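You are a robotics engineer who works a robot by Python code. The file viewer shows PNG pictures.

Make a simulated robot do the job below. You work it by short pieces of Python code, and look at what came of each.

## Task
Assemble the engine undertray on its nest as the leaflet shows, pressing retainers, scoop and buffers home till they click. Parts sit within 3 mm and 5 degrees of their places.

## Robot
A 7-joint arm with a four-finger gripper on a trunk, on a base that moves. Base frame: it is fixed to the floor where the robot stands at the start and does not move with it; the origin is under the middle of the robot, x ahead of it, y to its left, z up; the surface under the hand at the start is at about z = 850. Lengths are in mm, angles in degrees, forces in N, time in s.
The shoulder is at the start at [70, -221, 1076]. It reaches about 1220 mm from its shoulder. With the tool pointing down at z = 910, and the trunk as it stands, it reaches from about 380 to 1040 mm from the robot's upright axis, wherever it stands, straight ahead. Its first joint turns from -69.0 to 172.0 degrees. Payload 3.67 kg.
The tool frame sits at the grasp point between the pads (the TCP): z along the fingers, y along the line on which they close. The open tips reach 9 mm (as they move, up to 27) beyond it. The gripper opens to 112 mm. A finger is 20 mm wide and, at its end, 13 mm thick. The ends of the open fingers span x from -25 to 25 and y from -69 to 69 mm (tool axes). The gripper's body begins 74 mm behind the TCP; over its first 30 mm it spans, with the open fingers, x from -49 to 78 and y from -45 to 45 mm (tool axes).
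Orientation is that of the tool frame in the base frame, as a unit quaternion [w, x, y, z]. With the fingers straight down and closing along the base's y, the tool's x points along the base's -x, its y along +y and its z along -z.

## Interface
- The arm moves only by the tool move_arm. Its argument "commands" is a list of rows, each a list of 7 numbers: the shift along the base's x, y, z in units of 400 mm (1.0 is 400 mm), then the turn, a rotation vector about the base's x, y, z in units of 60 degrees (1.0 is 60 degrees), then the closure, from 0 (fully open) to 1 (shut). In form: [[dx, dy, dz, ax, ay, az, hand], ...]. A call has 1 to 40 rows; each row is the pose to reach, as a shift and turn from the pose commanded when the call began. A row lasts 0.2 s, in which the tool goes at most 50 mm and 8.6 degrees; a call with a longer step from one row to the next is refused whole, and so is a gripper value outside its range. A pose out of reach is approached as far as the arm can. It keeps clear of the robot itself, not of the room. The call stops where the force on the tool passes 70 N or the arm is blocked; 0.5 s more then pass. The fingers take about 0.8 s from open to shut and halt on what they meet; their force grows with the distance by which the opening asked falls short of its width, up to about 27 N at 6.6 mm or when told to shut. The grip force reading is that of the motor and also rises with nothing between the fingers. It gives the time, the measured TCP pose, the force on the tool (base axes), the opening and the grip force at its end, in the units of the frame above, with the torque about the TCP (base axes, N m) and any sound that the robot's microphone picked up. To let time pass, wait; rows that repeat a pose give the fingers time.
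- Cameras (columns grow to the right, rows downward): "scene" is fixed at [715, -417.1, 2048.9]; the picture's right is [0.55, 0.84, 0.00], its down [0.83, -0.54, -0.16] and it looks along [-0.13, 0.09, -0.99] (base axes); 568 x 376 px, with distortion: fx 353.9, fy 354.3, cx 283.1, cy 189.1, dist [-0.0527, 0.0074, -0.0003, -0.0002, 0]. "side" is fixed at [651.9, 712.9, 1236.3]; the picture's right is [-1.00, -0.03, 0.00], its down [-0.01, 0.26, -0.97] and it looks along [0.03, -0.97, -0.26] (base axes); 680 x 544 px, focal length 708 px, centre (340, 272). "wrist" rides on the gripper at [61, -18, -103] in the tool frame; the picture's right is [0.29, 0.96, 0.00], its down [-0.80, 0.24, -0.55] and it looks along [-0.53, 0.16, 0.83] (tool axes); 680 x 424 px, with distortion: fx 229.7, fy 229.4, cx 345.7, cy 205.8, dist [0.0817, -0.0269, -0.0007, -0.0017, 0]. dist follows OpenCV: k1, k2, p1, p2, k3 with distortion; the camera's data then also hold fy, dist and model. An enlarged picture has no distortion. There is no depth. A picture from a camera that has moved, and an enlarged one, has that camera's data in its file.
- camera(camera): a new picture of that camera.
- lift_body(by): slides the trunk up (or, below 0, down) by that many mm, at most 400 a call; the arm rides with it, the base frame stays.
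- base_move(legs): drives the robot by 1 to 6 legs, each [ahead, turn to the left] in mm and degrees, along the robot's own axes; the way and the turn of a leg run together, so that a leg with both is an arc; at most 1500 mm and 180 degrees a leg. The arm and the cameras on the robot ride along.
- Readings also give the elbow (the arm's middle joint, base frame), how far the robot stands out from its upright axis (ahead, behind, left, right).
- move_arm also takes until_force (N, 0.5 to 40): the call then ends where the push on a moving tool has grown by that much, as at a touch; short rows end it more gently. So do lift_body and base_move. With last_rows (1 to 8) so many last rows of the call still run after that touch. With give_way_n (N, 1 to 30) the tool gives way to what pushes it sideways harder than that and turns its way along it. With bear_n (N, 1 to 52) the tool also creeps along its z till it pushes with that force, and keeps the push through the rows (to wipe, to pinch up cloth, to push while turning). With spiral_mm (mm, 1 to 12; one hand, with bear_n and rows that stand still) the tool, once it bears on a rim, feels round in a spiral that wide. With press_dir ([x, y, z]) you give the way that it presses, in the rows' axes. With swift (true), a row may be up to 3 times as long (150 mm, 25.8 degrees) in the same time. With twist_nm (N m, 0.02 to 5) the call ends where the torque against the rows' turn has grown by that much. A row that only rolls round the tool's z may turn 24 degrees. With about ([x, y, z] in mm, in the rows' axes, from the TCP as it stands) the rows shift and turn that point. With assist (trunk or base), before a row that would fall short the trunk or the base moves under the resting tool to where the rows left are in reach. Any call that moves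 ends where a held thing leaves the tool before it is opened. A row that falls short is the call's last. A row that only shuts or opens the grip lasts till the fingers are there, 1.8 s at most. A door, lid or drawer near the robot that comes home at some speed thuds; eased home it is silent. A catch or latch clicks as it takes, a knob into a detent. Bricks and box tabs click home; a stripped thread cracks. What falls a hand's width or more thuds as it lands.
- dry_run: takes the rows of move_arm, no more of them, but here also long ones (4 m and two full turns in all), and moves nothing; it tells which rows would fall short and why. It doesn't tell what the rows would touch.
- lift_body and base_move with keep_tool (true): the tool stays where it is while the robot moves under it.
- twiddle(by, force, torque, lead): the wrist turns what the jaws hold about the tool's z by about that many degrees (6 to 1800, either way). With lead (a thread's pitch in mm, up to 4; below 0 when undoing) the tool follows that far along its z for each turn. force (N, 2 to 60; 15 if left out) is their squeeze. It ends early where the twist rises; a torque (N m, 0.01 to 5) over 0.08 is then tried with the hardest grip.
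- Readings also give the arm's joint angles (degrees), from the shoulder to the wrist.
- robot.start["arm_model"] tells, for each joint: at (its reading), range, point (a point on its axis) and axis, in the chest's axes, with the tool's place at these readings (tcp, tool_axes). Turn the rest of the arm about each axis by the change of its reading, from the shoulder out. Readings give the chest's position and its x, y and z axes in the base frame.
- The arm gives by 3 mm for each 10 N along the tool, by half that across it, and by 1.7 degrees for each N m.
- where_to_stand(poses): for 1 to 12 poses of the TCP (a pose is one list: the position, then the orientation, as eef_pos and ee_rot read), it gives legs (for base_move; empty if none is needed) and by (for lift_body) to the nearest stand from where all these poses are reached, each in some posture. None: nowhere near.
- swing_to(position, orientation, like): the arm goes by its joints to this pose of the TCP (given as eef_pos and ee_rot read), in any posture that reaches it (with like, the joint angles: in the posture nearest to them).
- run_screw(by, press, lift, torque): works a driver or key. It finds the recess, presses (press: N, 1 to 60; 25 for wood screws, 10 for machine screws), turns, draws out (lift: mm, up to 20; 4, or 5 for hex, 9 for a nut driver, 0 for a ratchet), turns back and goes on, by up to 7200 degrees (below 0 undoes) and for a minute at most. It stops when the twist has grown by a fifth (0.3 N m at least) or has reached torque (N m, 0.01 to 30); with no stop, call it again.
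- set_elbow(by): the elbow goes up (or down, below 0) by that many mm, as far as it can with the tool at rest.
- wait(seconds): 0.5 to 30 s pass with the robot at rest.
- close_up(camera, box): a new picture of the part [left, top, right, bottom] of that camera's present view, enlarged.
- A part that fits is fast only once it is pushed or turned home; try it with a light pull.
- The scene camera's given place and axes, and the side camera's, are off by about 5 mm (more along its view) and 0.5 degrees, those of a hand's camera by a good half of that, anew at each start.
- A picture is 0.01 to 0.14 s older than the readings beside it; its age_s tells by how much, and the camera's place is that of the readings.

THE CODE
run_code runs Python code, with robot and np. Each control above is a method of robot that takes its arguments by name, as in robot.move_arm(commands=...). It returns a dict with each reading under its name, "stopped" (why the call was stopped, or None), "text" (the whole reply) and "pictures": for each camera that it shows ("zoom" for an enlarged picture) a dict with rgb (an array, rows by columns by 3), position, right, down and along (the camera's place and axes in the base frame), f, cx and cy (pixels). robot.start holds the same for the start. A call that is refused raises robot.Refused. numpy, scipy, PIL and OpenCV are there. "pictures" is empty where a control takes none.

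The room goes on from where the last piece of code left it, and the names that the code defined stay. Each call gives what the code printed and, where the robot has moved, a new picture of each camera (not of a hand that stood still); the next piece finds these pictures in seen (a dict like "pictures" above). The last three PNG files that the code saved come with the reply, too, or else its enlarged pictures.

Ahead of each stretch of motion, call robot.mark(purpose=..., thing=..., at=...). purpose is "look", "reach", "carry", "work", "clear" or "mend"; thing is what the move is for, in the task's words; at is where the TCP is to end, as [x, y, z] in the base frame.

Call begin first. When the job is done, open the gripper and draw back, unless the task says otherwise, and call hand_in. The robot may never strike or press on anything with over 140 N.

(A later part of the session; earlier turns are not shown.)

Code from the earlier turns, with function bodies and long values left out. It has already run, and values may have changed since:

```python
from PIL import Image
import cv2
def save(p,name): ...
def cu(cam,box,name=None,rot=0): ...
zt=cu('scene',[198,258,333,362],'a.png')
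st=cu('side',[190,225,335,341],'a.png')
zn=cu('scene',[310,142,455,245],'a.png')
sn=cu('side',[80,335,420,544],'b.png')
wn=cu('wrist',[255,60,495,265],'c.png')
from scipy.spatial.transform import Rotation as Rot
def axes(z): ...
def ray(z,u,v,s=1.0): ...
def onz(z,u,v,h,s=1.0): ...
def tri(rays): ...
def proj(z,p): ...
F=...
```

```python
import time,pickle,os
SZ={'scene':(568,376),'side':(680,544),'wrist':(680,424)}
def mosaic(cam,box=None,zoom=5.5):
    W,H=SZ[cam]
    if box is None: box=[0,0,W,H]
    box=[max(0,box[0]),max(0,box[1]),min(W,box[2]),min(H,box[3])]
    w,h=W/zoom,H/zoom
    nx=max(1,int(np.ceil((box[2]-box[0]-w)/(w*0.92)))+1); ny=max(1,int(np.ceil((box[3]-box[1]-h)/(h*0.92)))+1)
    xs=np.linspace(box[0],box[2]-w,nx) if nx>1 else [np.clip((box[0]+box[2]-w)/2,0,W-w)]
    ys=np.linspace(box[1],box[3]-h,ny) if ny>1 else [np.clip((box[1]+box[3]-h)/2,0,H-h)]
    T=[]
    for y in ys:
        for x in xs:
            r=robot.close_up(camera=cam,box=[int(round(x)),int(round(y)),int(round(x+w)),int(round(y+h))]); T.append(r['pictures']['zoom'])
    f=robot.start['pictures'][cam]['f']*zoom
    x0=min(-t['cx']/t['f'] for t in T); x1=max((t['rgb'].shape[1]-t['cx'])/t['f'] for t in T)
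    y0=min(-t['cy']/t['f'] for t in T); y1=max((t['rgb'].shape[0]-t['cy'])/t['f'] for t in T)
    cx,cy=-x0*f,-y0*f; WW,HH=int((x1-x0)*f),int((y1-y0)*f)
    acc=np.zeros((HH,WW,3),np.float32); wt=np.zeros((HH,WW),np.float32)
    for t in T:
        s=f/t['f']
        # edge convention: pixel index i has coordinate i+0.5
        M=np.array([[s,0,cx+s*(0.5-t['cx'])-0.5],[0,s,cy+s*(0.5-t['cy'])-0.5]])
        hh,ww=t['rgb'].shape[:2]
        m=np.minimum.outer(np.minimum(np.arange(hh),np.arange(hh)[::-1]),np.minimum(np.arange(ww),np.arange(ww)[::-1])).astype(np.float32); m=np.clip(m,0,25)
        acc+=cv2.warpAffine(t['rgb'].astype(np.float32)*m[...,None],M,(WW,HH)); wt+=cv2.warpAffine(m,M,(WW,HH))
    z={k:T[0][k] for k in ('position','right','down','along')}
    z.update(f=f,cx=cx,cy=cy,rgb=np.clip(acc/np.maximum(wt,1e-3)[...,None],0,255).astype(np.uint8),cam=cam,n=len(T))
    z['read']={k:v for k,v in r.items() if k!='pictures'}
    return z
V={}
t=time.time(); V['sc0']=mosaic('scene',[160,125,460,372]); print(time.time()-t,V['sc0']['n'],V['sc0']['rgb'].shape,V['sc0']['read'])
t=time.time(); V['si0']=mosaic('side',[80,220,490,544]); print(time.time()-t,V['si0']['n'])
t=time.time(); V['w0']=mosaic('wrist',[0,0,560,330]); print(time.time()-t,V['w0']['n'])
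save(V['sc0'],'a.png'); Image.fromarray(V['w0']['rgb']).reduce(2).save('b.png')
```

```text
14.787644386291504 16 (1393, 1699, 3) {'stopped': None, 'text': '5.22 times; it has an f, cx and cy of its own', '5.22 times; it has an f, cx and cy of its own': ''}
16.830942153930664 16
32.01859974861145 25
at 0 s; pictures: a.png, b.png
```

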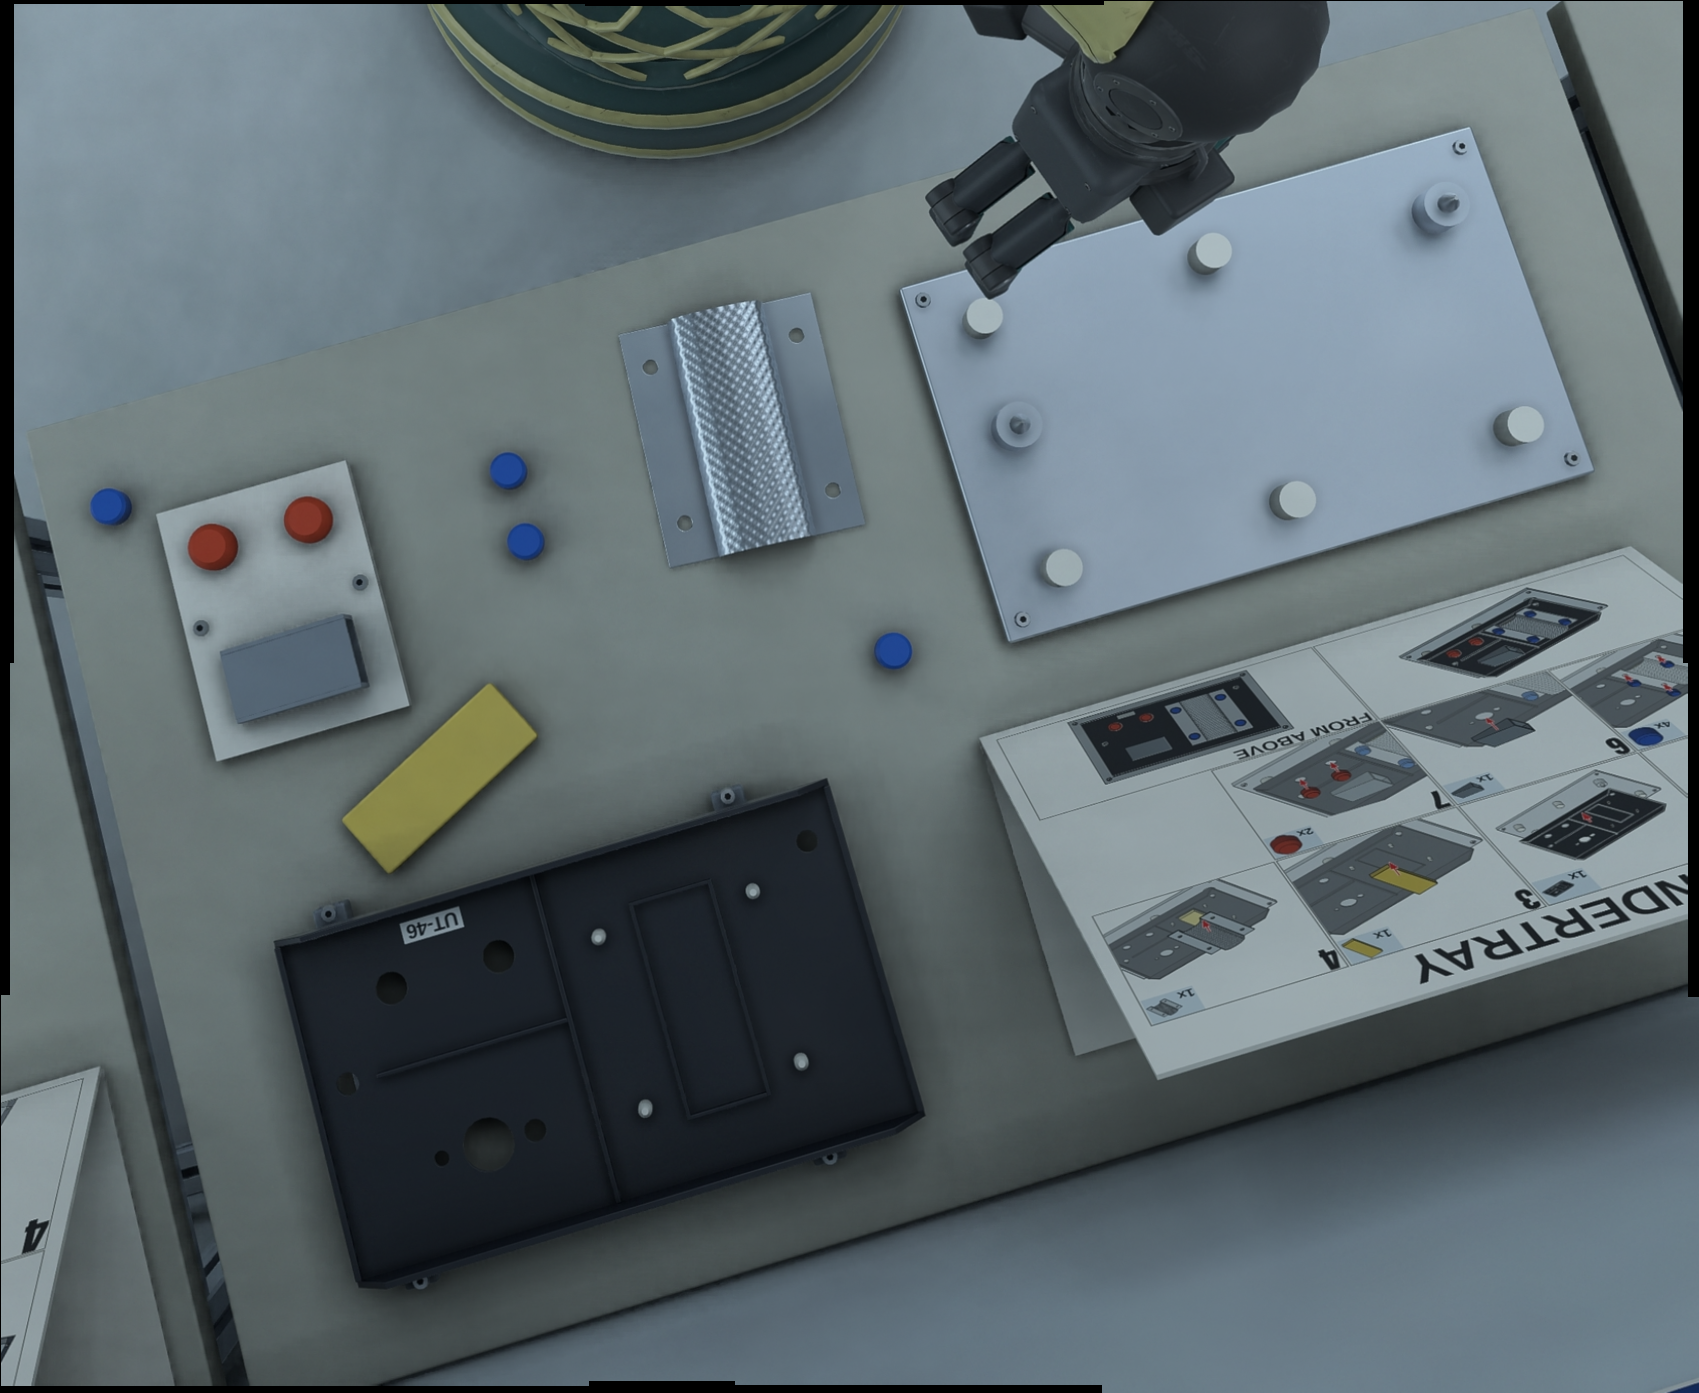

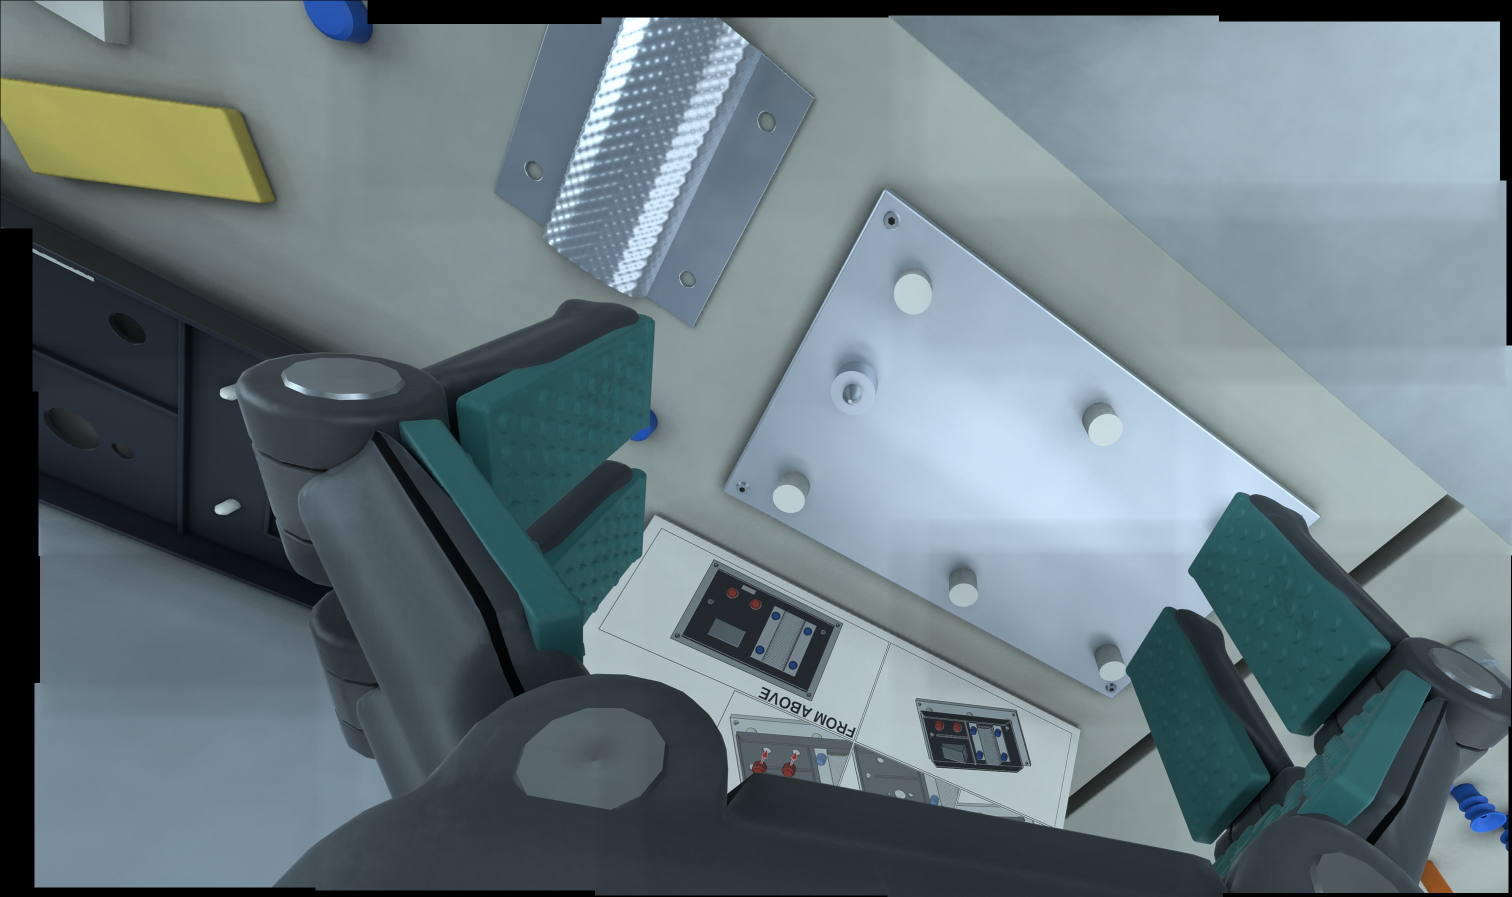

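```python
TH=np.radians(-17.0)
B=np.array([[np.cos(TH),-np.sin(TH),0],[np.sin(TH),np.cos(TH),0],[0,0,1]])
def tob(p): return B.T@np.array(p,float)
def frb(p): return B@np.array(p,float)
def projN(z,P):
    q=(np.asarray(P,float)-z['position'])@axes(z); x,y=q[...,0]/q[...,2],q[...,1]/q[...,2]
    if 'dist' in z:
        k1,k2,p1,p2,k3=z['dist']; r2=x*x+y*y; g=1+k1*r2+k2*r2*r2+k3*r2**3
        x,y=x*g+2*p1*x*y+p2*(r2+2*x*x), y*g+p1*(r2+2*y*y)+2*p2*x*y
    return np.stack([z['f']*x+z['cx'],z.get('fy',z['f'])*y+z['cy']],-1)
def ortho(z,ur,vr,h,s=4,grid=10,gamma=1.0,name=None):
    # picture: up=+u, right=-v
    us=ur[1]-(np.arange(int((ur[1]-ur[0])*s))+0.5)/s; vs=vr[1]-(np.arange(int((vr[1]-vr[0])*s))+0.5)/s
    U,W=np.meshgrid(us,vs,indexing='ij'); P=np.stack([U,W,np.full_like(U,h)],-1)@B.T
    m=(projN(z,P)-0.5).astype(np.float32)
    im=cv2.remap(z['rgb'],m[...,0],m[...,1],cv2.INTER_CUBIC)
    im=(255*(im/255.)**gamma).astype(np.uint8)
    if grid:
        for u in np.arange(np.ceil(ur[0]/grid)*grid,ur[1],grid):
            y=int((ur[1]-u)*s); cv2.putText(im,'%d'%u,(0,y+4),0,0.35,(255,255,0),1)
            for v in np.arange(np.ceil(vr[0]/grid)*grid,vr[1],grid):
                x=int((vr[1]-v)*s); cv2.circle(im,(x,y),1,(0,255,0),-1)
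        for v in np.arange(np.ceil(vr[0]/grid)*grid,vr[1],grid):
            x=int((vr[1]-v)*s); cv2.putText(im,'%d'%v,(x-14,10),0,0.35,(255,255,0),1)
    if name: Image.fromarray(im).save(name)
    return im
print(tob([801.8,-713.5,874]),tob([832.6,-415.4,874]),tob([697,-175,897]),tob([727.7,122.6,897]))
ortho(V['sc0'],(880,1110),(-480,-120),874,gamma=0.55,name='a.png');
ortho(V['sc0'],(600,890),(-490,-20),862,s=3.2,gamma=0.9,name='b.png');
def crop(z,p,w=200,h=None,s=3,gamma=1.0,name=None,marks=()):
    h=h or w
    c=projN(z,p) if len(p)==3 else np.array(p,float)
    x0,y0=int(c[0]-w/2),int(c[1]-h/2)
    im=np.array(Image.fromarray(z['rgb']).crop((x0,y0,x0+w,y0+h)).resize((int(w*s),int(h*s)),Image.BICUBIC))
    im=(255*(im/255.)**gamma).astype(np.uint8)
    zz=dict(z); zz.update(rgb=im,f=z['f']*s,cx=(z['cx']-x0)*s,cy=(z['cy']-y0)*s)
    if 'fy' in z: zz['fy']=z['fy']*s
    if name:
        im=im.copy()
        for m in marks:
            m=np.atleast_2d(m); q=projN(zz,m)-0.5
            if len(m)==1: cv2.drawMarker(im,(int(round(q[0,0])),int(round(q[0,1]))),(255,0,0),0,8)
            else: cv2.polylines(im,[np.round(q*16).astype(np.int32)],False,(0,255,0),1,cv2.LINE_AA,4)
        Image.fromarray(im).save(name)
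    return zz
c1=crop(V['si0'],[810,-520,880],500,380,3,0.5,'c.png')
```

```text
[ 975.37 -447.9   874.  ] [ 917.67 -153.82  874.  ] [717.71  36.43 897.  ] [660.06 330.   897.  ]
at 0 s; pictures: a.png, b.png, c.png
```

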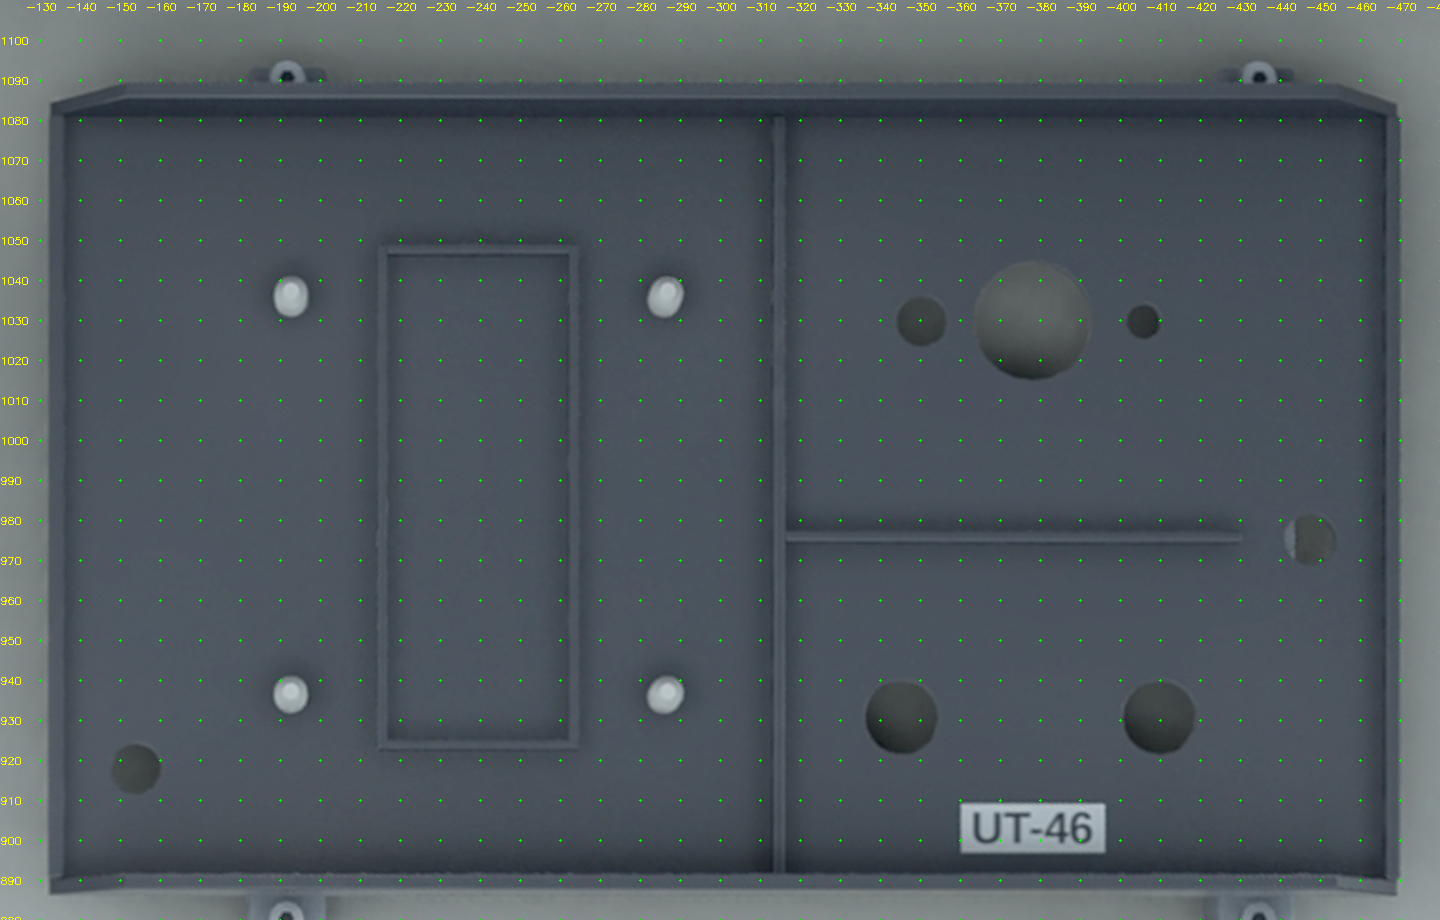

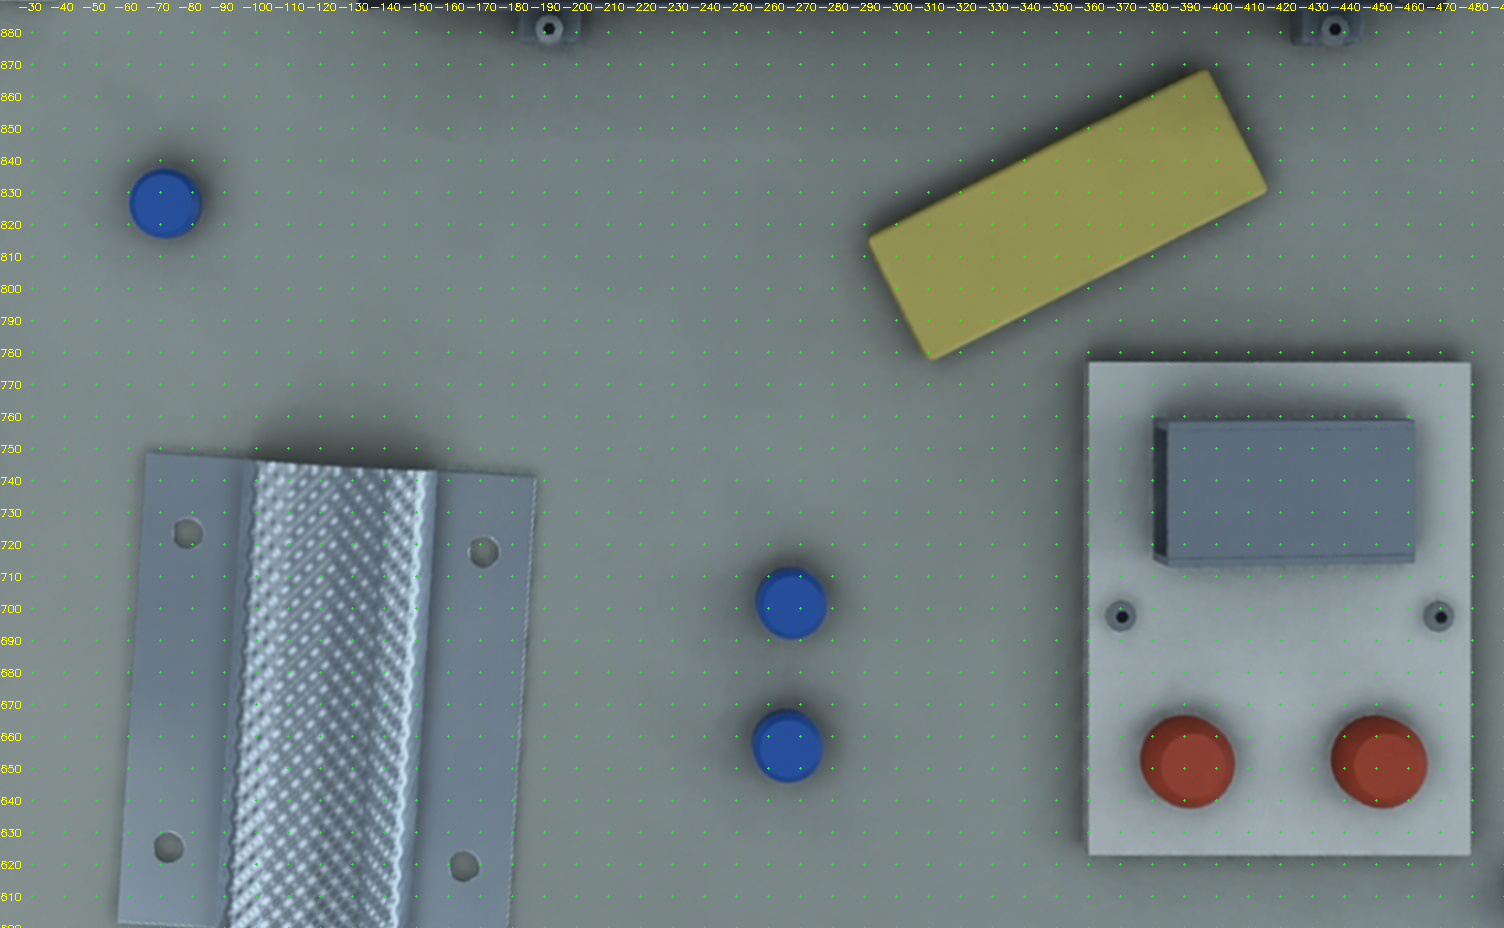

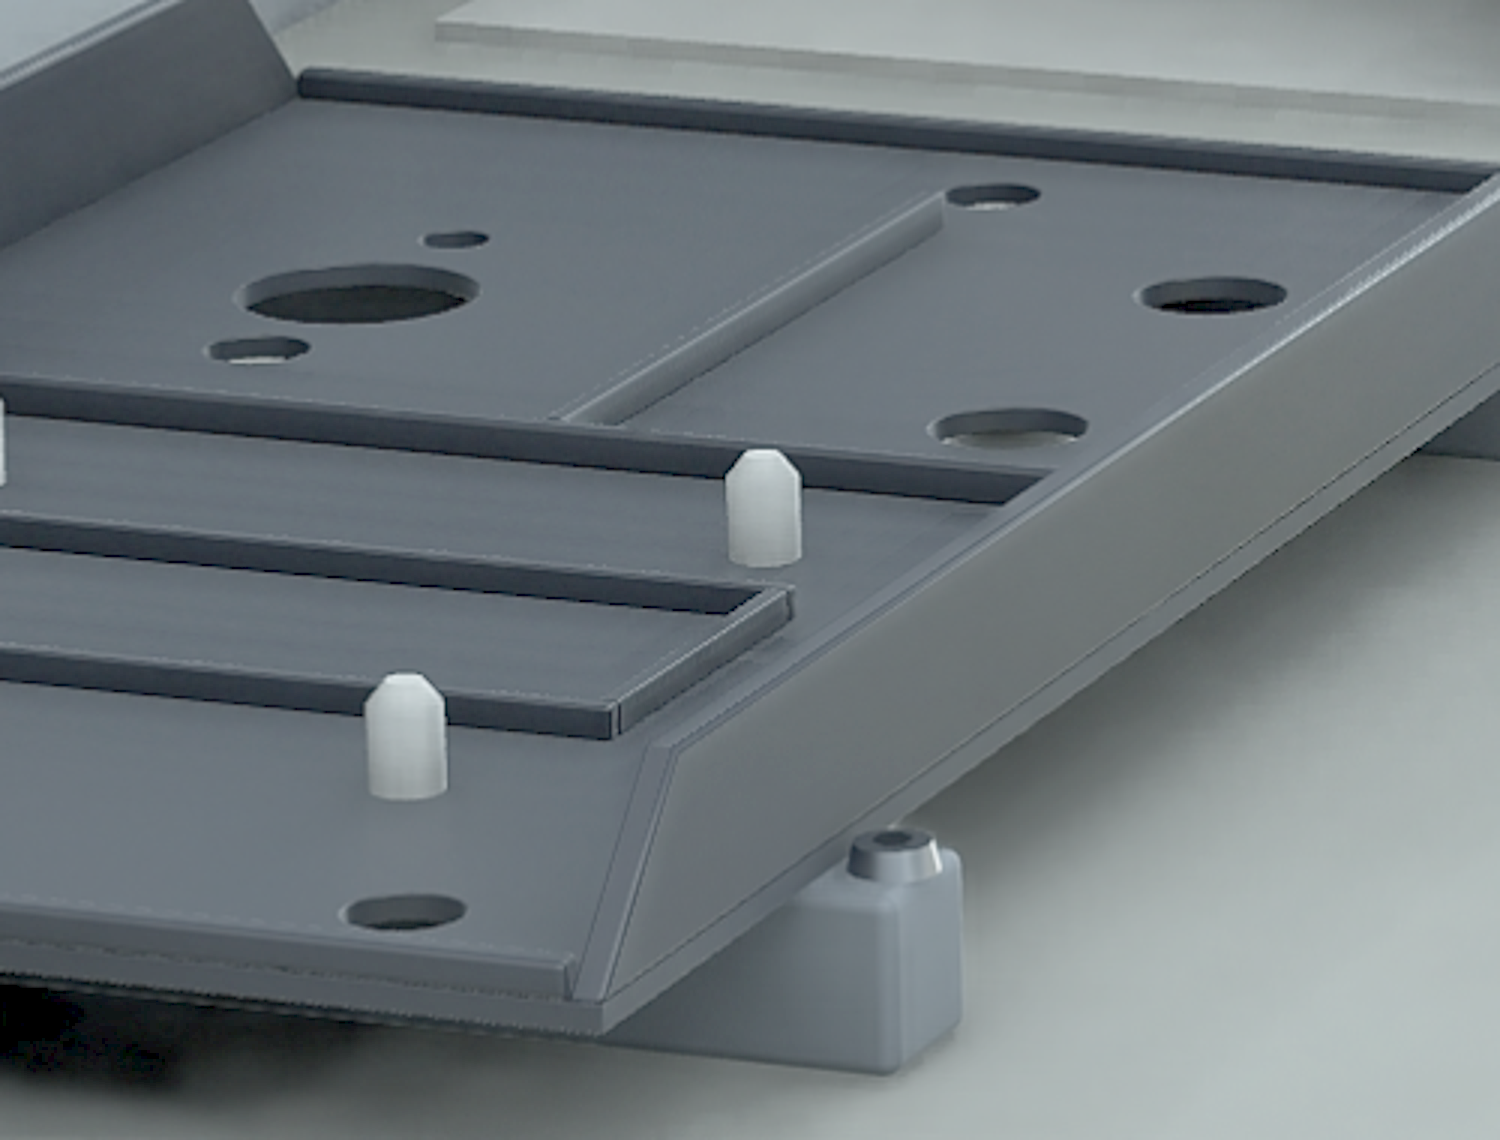

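```python
R0=Rot.from_quat([0,1,0,0])
def q2R(q): return Rot.from_quat([q[1],q[2],q[3],q[0]])
def R2q(R): q=R.as_quat(); return [float(q[3]),float(q[0]),float(q[1]),float(q[2])]
def yawR(a): return Rot.from_euler('z',a,degrees=True)*R0
S={'p':np.array(robot.start['eef_pos'],float),'R':q2R(robot.start['ee_rot']),'g':0.0,'last':robot.start}
LOG=[]
def clos(w): return float(np.clip(1-w/112.,0,1))
def plan(wps,vmax=42,wmax=7.5,blend=40,ease=True):
    # wps: list of (pos,R,grip); smooth path from the commanded pose
    P=[S['p']]+[np.array(w[0],float) for w in wps]; Rs=[S['R']]; G=[S['g']]
    for w in wps:
        Rs.append(w[1] if len(w)>1 and w[1] is not None else Rs[-1]); G.append(w[2] if len(w)>2 and w[2] is not None else G[-1])
    X=np.array([np.r_[p-S['p'],np.degrees((R*S['R'].inv()).as_rotvec()),g] for p,R,g in zip(P,Rs,G)])
    pts=[X[0]]
    for i in range(1,len(X)-1):
        l0=np.linalg.norm(X[i,:3]-X[i-1,:3]); l1=np.linalg.norm(X[i+1,:3]-X[i,:3])
        a=X[i]+(X[i-1]-X[i])*min(0.5,blend/max(l0,1e-6)); b=X[i]+(X[i+1]-X[i])*min(0.5,blend/max(l1,1e-6))
        for t in np.linspace(0,1,12): pts.append((1-t)**2*a+2*t*(1-t)*X[i]+t*t*b)
    pts.append(X[-1]); pts=np.array(pts)
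    d=np.diff(pts,axis=0); c=np.maximum(np.linalg.norm(d[:,:3],axis=1)/vmax,np.linalg.norm(d[:,3:6],axis=1)/wmax)+1e-9
    s=np.r_[0,np.cumsum(c)]; T=s[-1]
    n=1
    while True:
        w=np.ones(n)
        if ease: w=np.minimum(1,np.minimum((np.arange(n)+1)/2.5,(n-np.arange(n))/3.0))
        if w.sum()>=T: break
        n+=1
    ss=np.cumsum(w)/w.sum()*T
    Y=np.array([np.interp(ss,s,pts[:,k]) for k in range(7)]).T
    rows=np.c_[Y[:,:3]/400,Y[:,3:6]/60,np.clip(Y[:,6],0,1)]
    return rows.tolist(),(P[-1],Rs[-1],G[-1])
def show(r):
    R=q2R(r['ee_rot']); e=(R*R0.inv()).as_euler('zyx',degrees=True)
    print('t',r['clock'],'pos',r['eef_pos'],'bench',tob(r['eef_pos']),'ypr',e,'F',r['ft_force'],'T',r['wrist_torque'],'open',r['opening'],'gf',r['grasp_force'],'stop',r['stopped'])
    known={'stopped','text','clock','eef_pos','ee_rot','ft_force','wrist_torque','opening','grasp_force','elbow','trunk travel left (down, up)','robot x, y, heading','stands out','chest position','chest axes','pictures'}
    print('  ',{k:v for k,v in r.items() if k not in known})
def go(wps,hold=0,vmax=42,wmax=7.5,blend=40,ease=True,**kw):
    rows,end=plan(wps,vmax,wmax,blend,ease)
    rows+= [rows[-1]]*hold
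    r=robot.move_arm(commands=rows,**kw)
    S['p'],S['R'],S['g']=end
    if r['stopped'] or 'bear_n' in kw or 'give_way_n' in kw: S['p']=np.array(r['eef_pos'],float)
    S['last']=r; LOG.append({k:v for k,v in r.items() if k!='pictures'}); show(r); return r
def dry(wps):
    rows,_=plan(wps); print(len(rows),robot.dry_run(commands=rows)['text'])
def mark(purpose,thing,at): robot.mark(purpose=purpose,thing=thing,at=[float(round(x,1)) for x in at])
poses=[(frb([888,-314,900]),-107),(frb([630,170,910]),-107),(frb([823,-353,878]),-80),(frb([728,245,915]),-17),(frb([671,-122,880]),-20),(frb([600,-510,880]),-107),(frb([777,305,915]),-107),(frb([777,305,915]),73),(frb([600,-510,880]),73)]
print(robot.where_to_stand(poses=[list(map(float,p))+R2q(yawR(a)) for p,a in poses])['text'])
dry([(frb([888,-314,980]),yawR(-107),clos(40))])
def onplane(z,px,n,d0,s=1.0):
    o,d=ray(z,px[0],px[1],s); n=np.array(n,float); return o+d*(d0-o@n)/(d@n)
for px in [(675,752),(605,1003),(605,1033),(565,965)]:
    print(tob(onplane(c1,px,B[:,0],888)),tob(onplane(c1,px,B[:,1],-132.5)),tob(onplane(c1,px,B[:,1],-152)))
c2=crop(V['si0'],frb([610,-122,860]),330,260,4,1,'a.png')
c3=crop(V['si0'],frb([745,-110,860]),330,260,4,1,'b.png')
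```

```text
legs: []
by: 0.0
17 every row is in reach
[ 888.   -155.01  893.34] [ 877.64 -132.5   900.86] [ 886.62 -152.    894.35]
[ 888.   -136.77  872.49] [ 886.   -132.5   874.03] [ 895.14 -152.    867.  ]
[ 888.   -136.56  869.41] [ 886.09 -132.5   870.89] [ 895.24 -152.    863.8 ]
[ 888.   -127.78  879.23] [ 890.23 -132.5   877.55] [ 899.45 -152.    870.58]
at 0 s; pictures: scene, wrist, side, a.png, b.png
```

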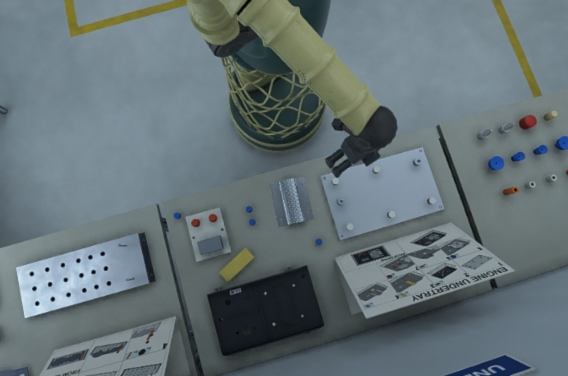

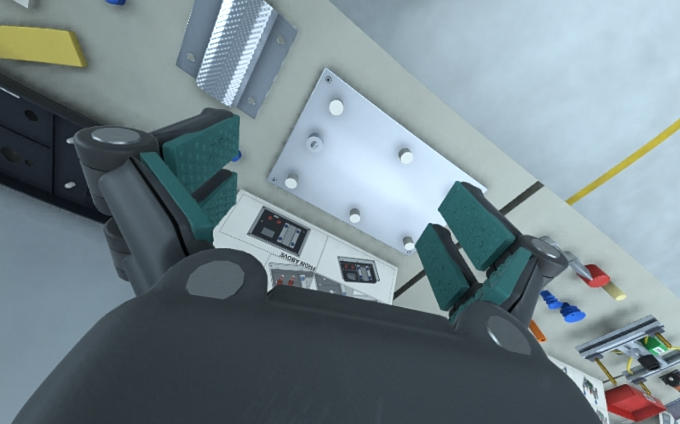

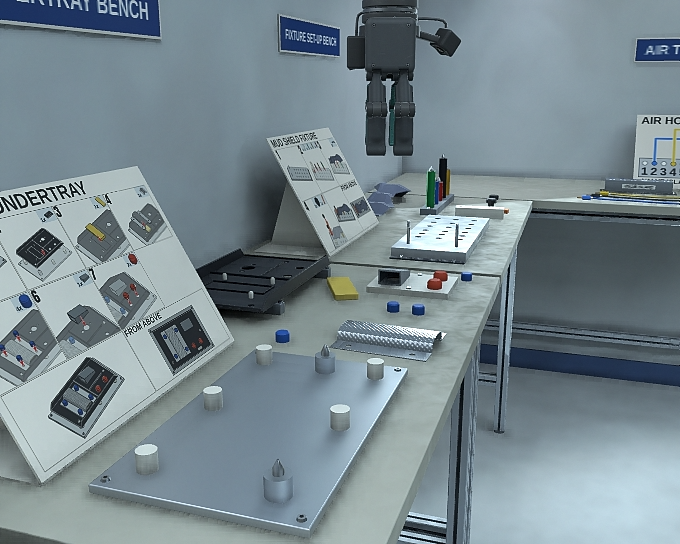

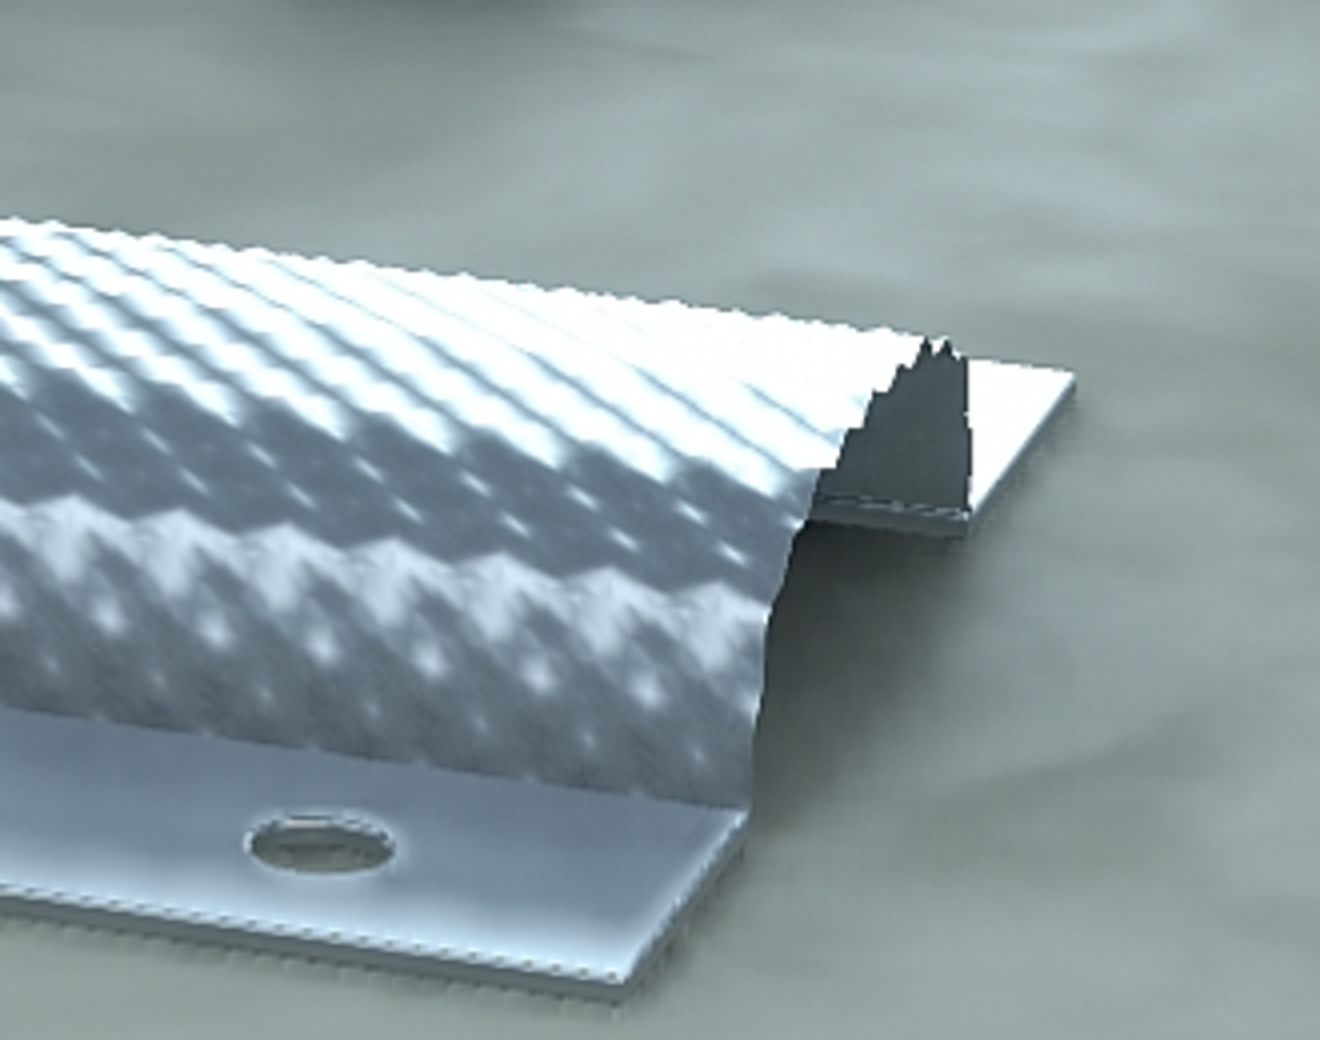

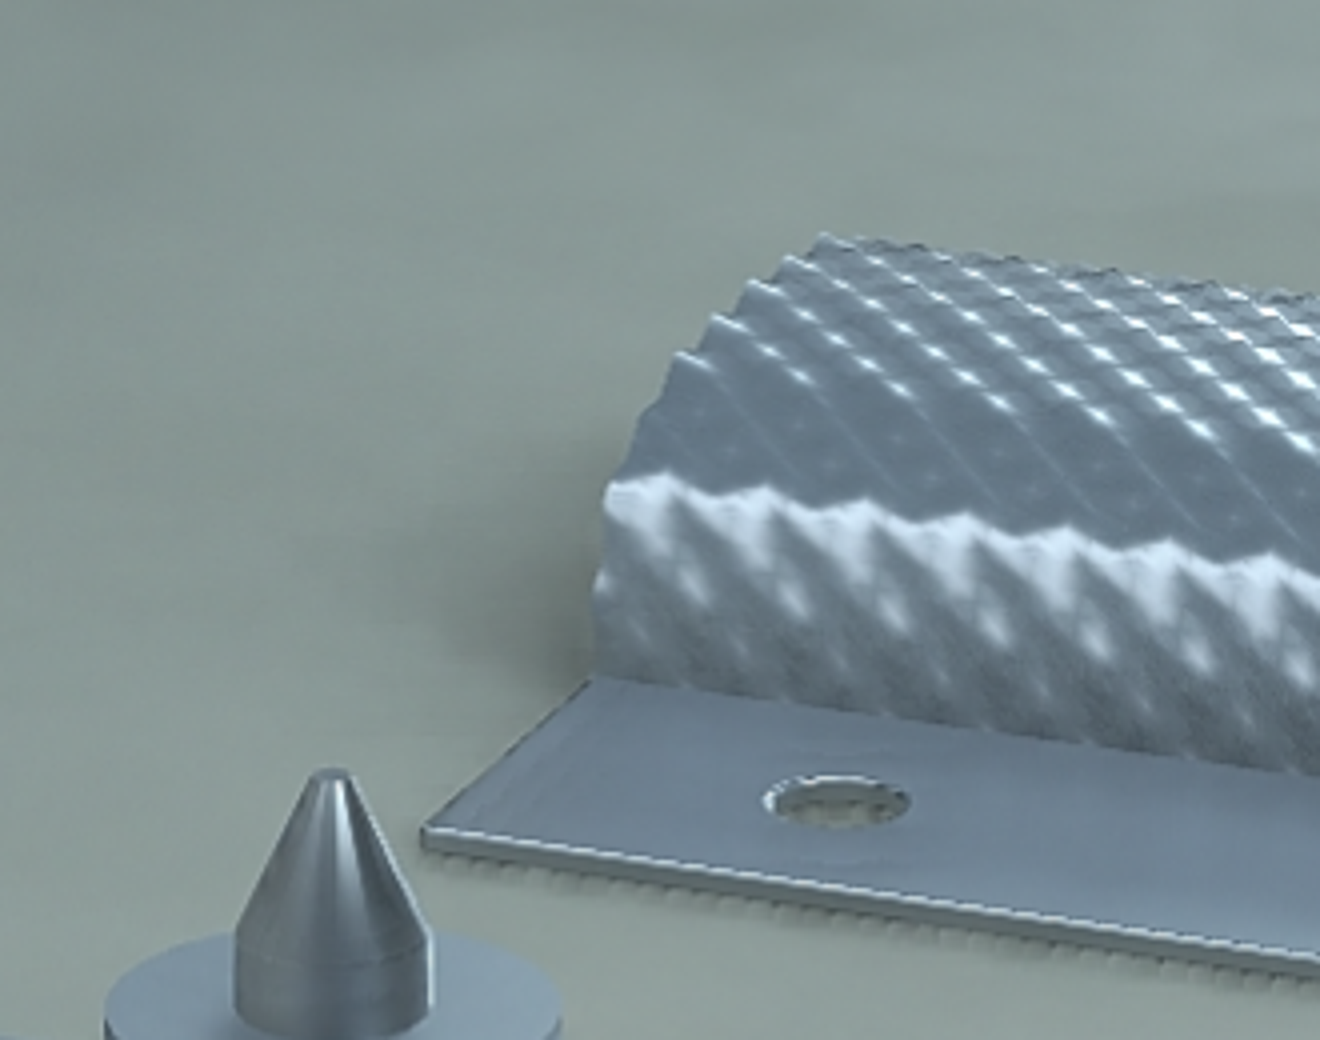

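```python
def snap(key,cam,box=None,zoom=5.5):
    z=mosaic(cam,box,zoom); z['tp']=np.array(S['last']['eef_pos'],float); z['tR']=q2R(S['last']['ee_rot']).as_matrix(); z['open']=S['last']['opening']; V[key]=z; return z
for k in ('w0','sc0','si0'):
    V[k]['tp']=np.array(robot.start['eef_pos']); V[k]['tR']=q2R(robot.start['ee_rot']).as_matrix()
snap('sig0','side',[340,0,465,165]);
mark('reach','undertray',frb([888,-314,902]))
r=go([(frb([888,-314,975]),yawR(-107),clos(30))])
print(r['text'])
```

```text
t 4.0 pos [756.8, -561.8, 975.2] bench [ 887.99 -315.99  975.2 ] ypr [-106.99   -0.18    0.14] F [-0.2, 0.5, -0.6] T [-0.03, -0.02, -0.02] open 31.8 gf 0.0 stop None
   {'joint angles': [141.7, 12.3, -25.5, 87.0, 8.4, -53.8, 74.6], "joints allow a turn about the tool's z of": [130.0, -290.0]}
clock: 4.0
eef_pos: [756.8, -561.8, 975.2]
ee_rot: [0.0, 0.804, 0.595, 0.002]
ft_force: [-0.2, 0.5, -0.6]
wrist_torque: [-0.03, -0.02, -0.02]
opening: 31.8
grasp_force: 0.0
joint angles: [141.7, 12.3, -25.5, 87.0, 8.4, -53.8, 74.6]
elbow: [409.7, -347.3, 1451.1]
joints allow a turn about the tool's z of: [130.0, -290.0]
trunk travel left (down, up): [-524.0, 316.0]
robot x, y, heading: [-1.5, 4.9, -0.1]
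stands out: [825.0, 280.0, 300.0, 628.0]
chest position: [-0.5, 0.1, 1076.2]
chest axes: [[1.0, 0.0, 0.0], [0.0, 1.0, 0.0005], [0.0, -0.0005, 1.0]]
at 4 s; pictures: scene, wrist, side, 083_zoom.png, 084_zoom.png, 085_zoom.png
```

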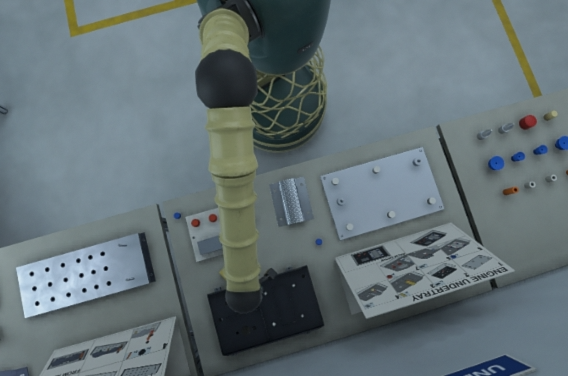

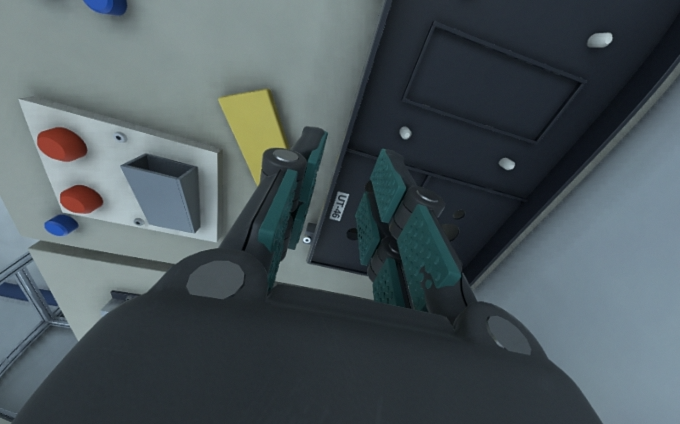

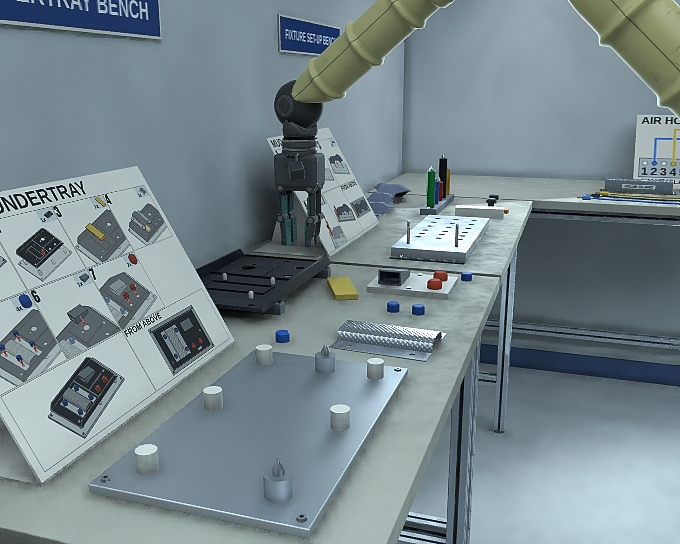

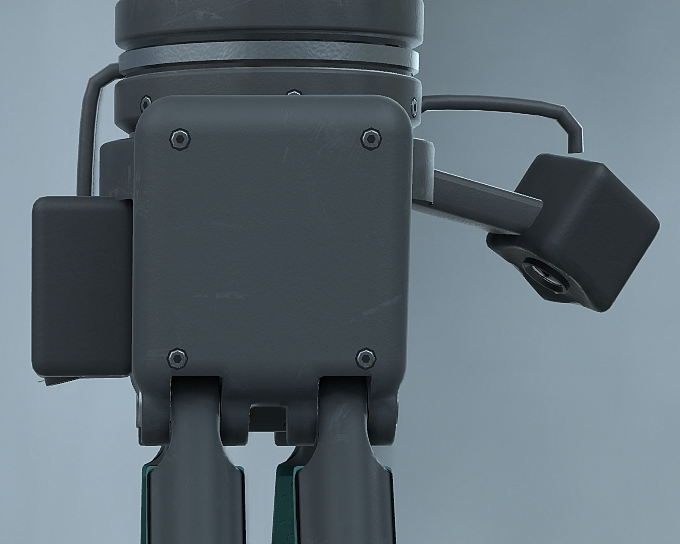

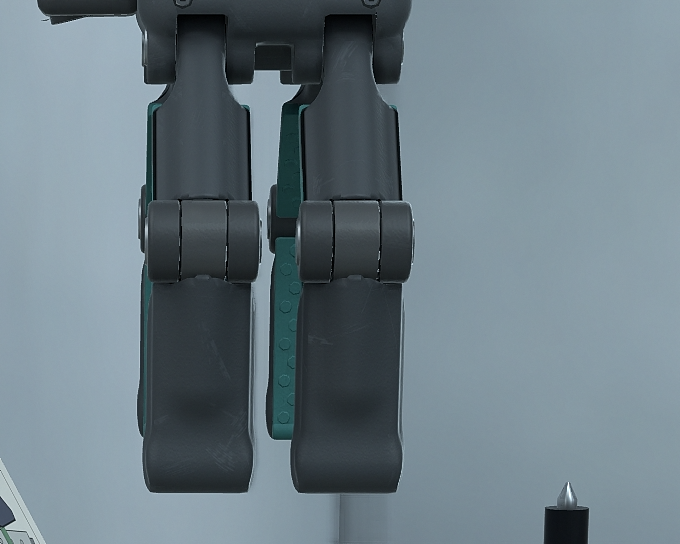

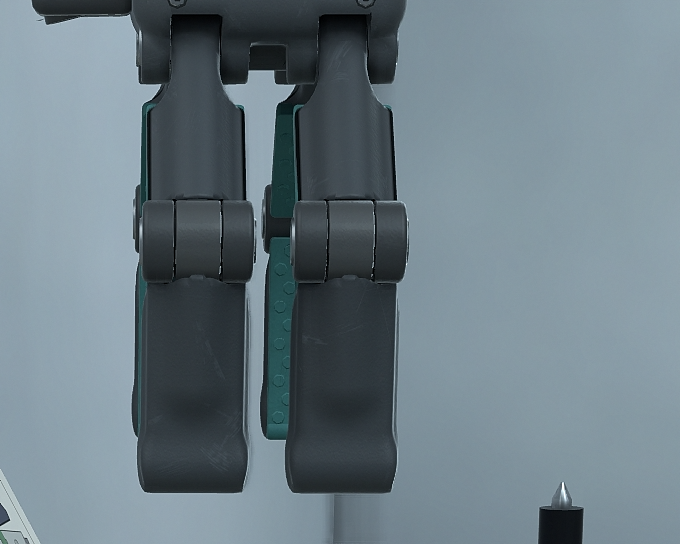

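```python
snap('w1','wrist',[0,0,640,300],4)
snap('si1','side',[240,130,350,310])
snap('sc1','scene',[310,140,455,245])
Image.fromarray(V['w1']['rgb']).resize((V['w1']['rgb'].shape[1]*2//3,V['w1']['rgb'].shape[0]*2//3),Image.LANCZOS).save('a.png')
def toolpts(z,P): return np.atleast_2d(np.array(P,float))@z['tR'].T+z['tp']
z=V['si1']; w=z['open']/2
c1=crop(z,z['tp'],400,600,2.2,0.7,'b.png',marks=[toolpts(z,[[25,w,27],[25,-w,27],[-25,-w,27],[-25,w,27],[25,w,27]]),toolpts(z,[[25,w,27],[25,w,-20]]),toolpts(z,[[25,-w,27],[25,-w,-20]]),z['tp']])
ortho(V['sc1'],(600,860),(-20,380),883,s=3.5,name='c.png');
```

```text
at 4 s; pictures: a.png, b.png, c.png
```

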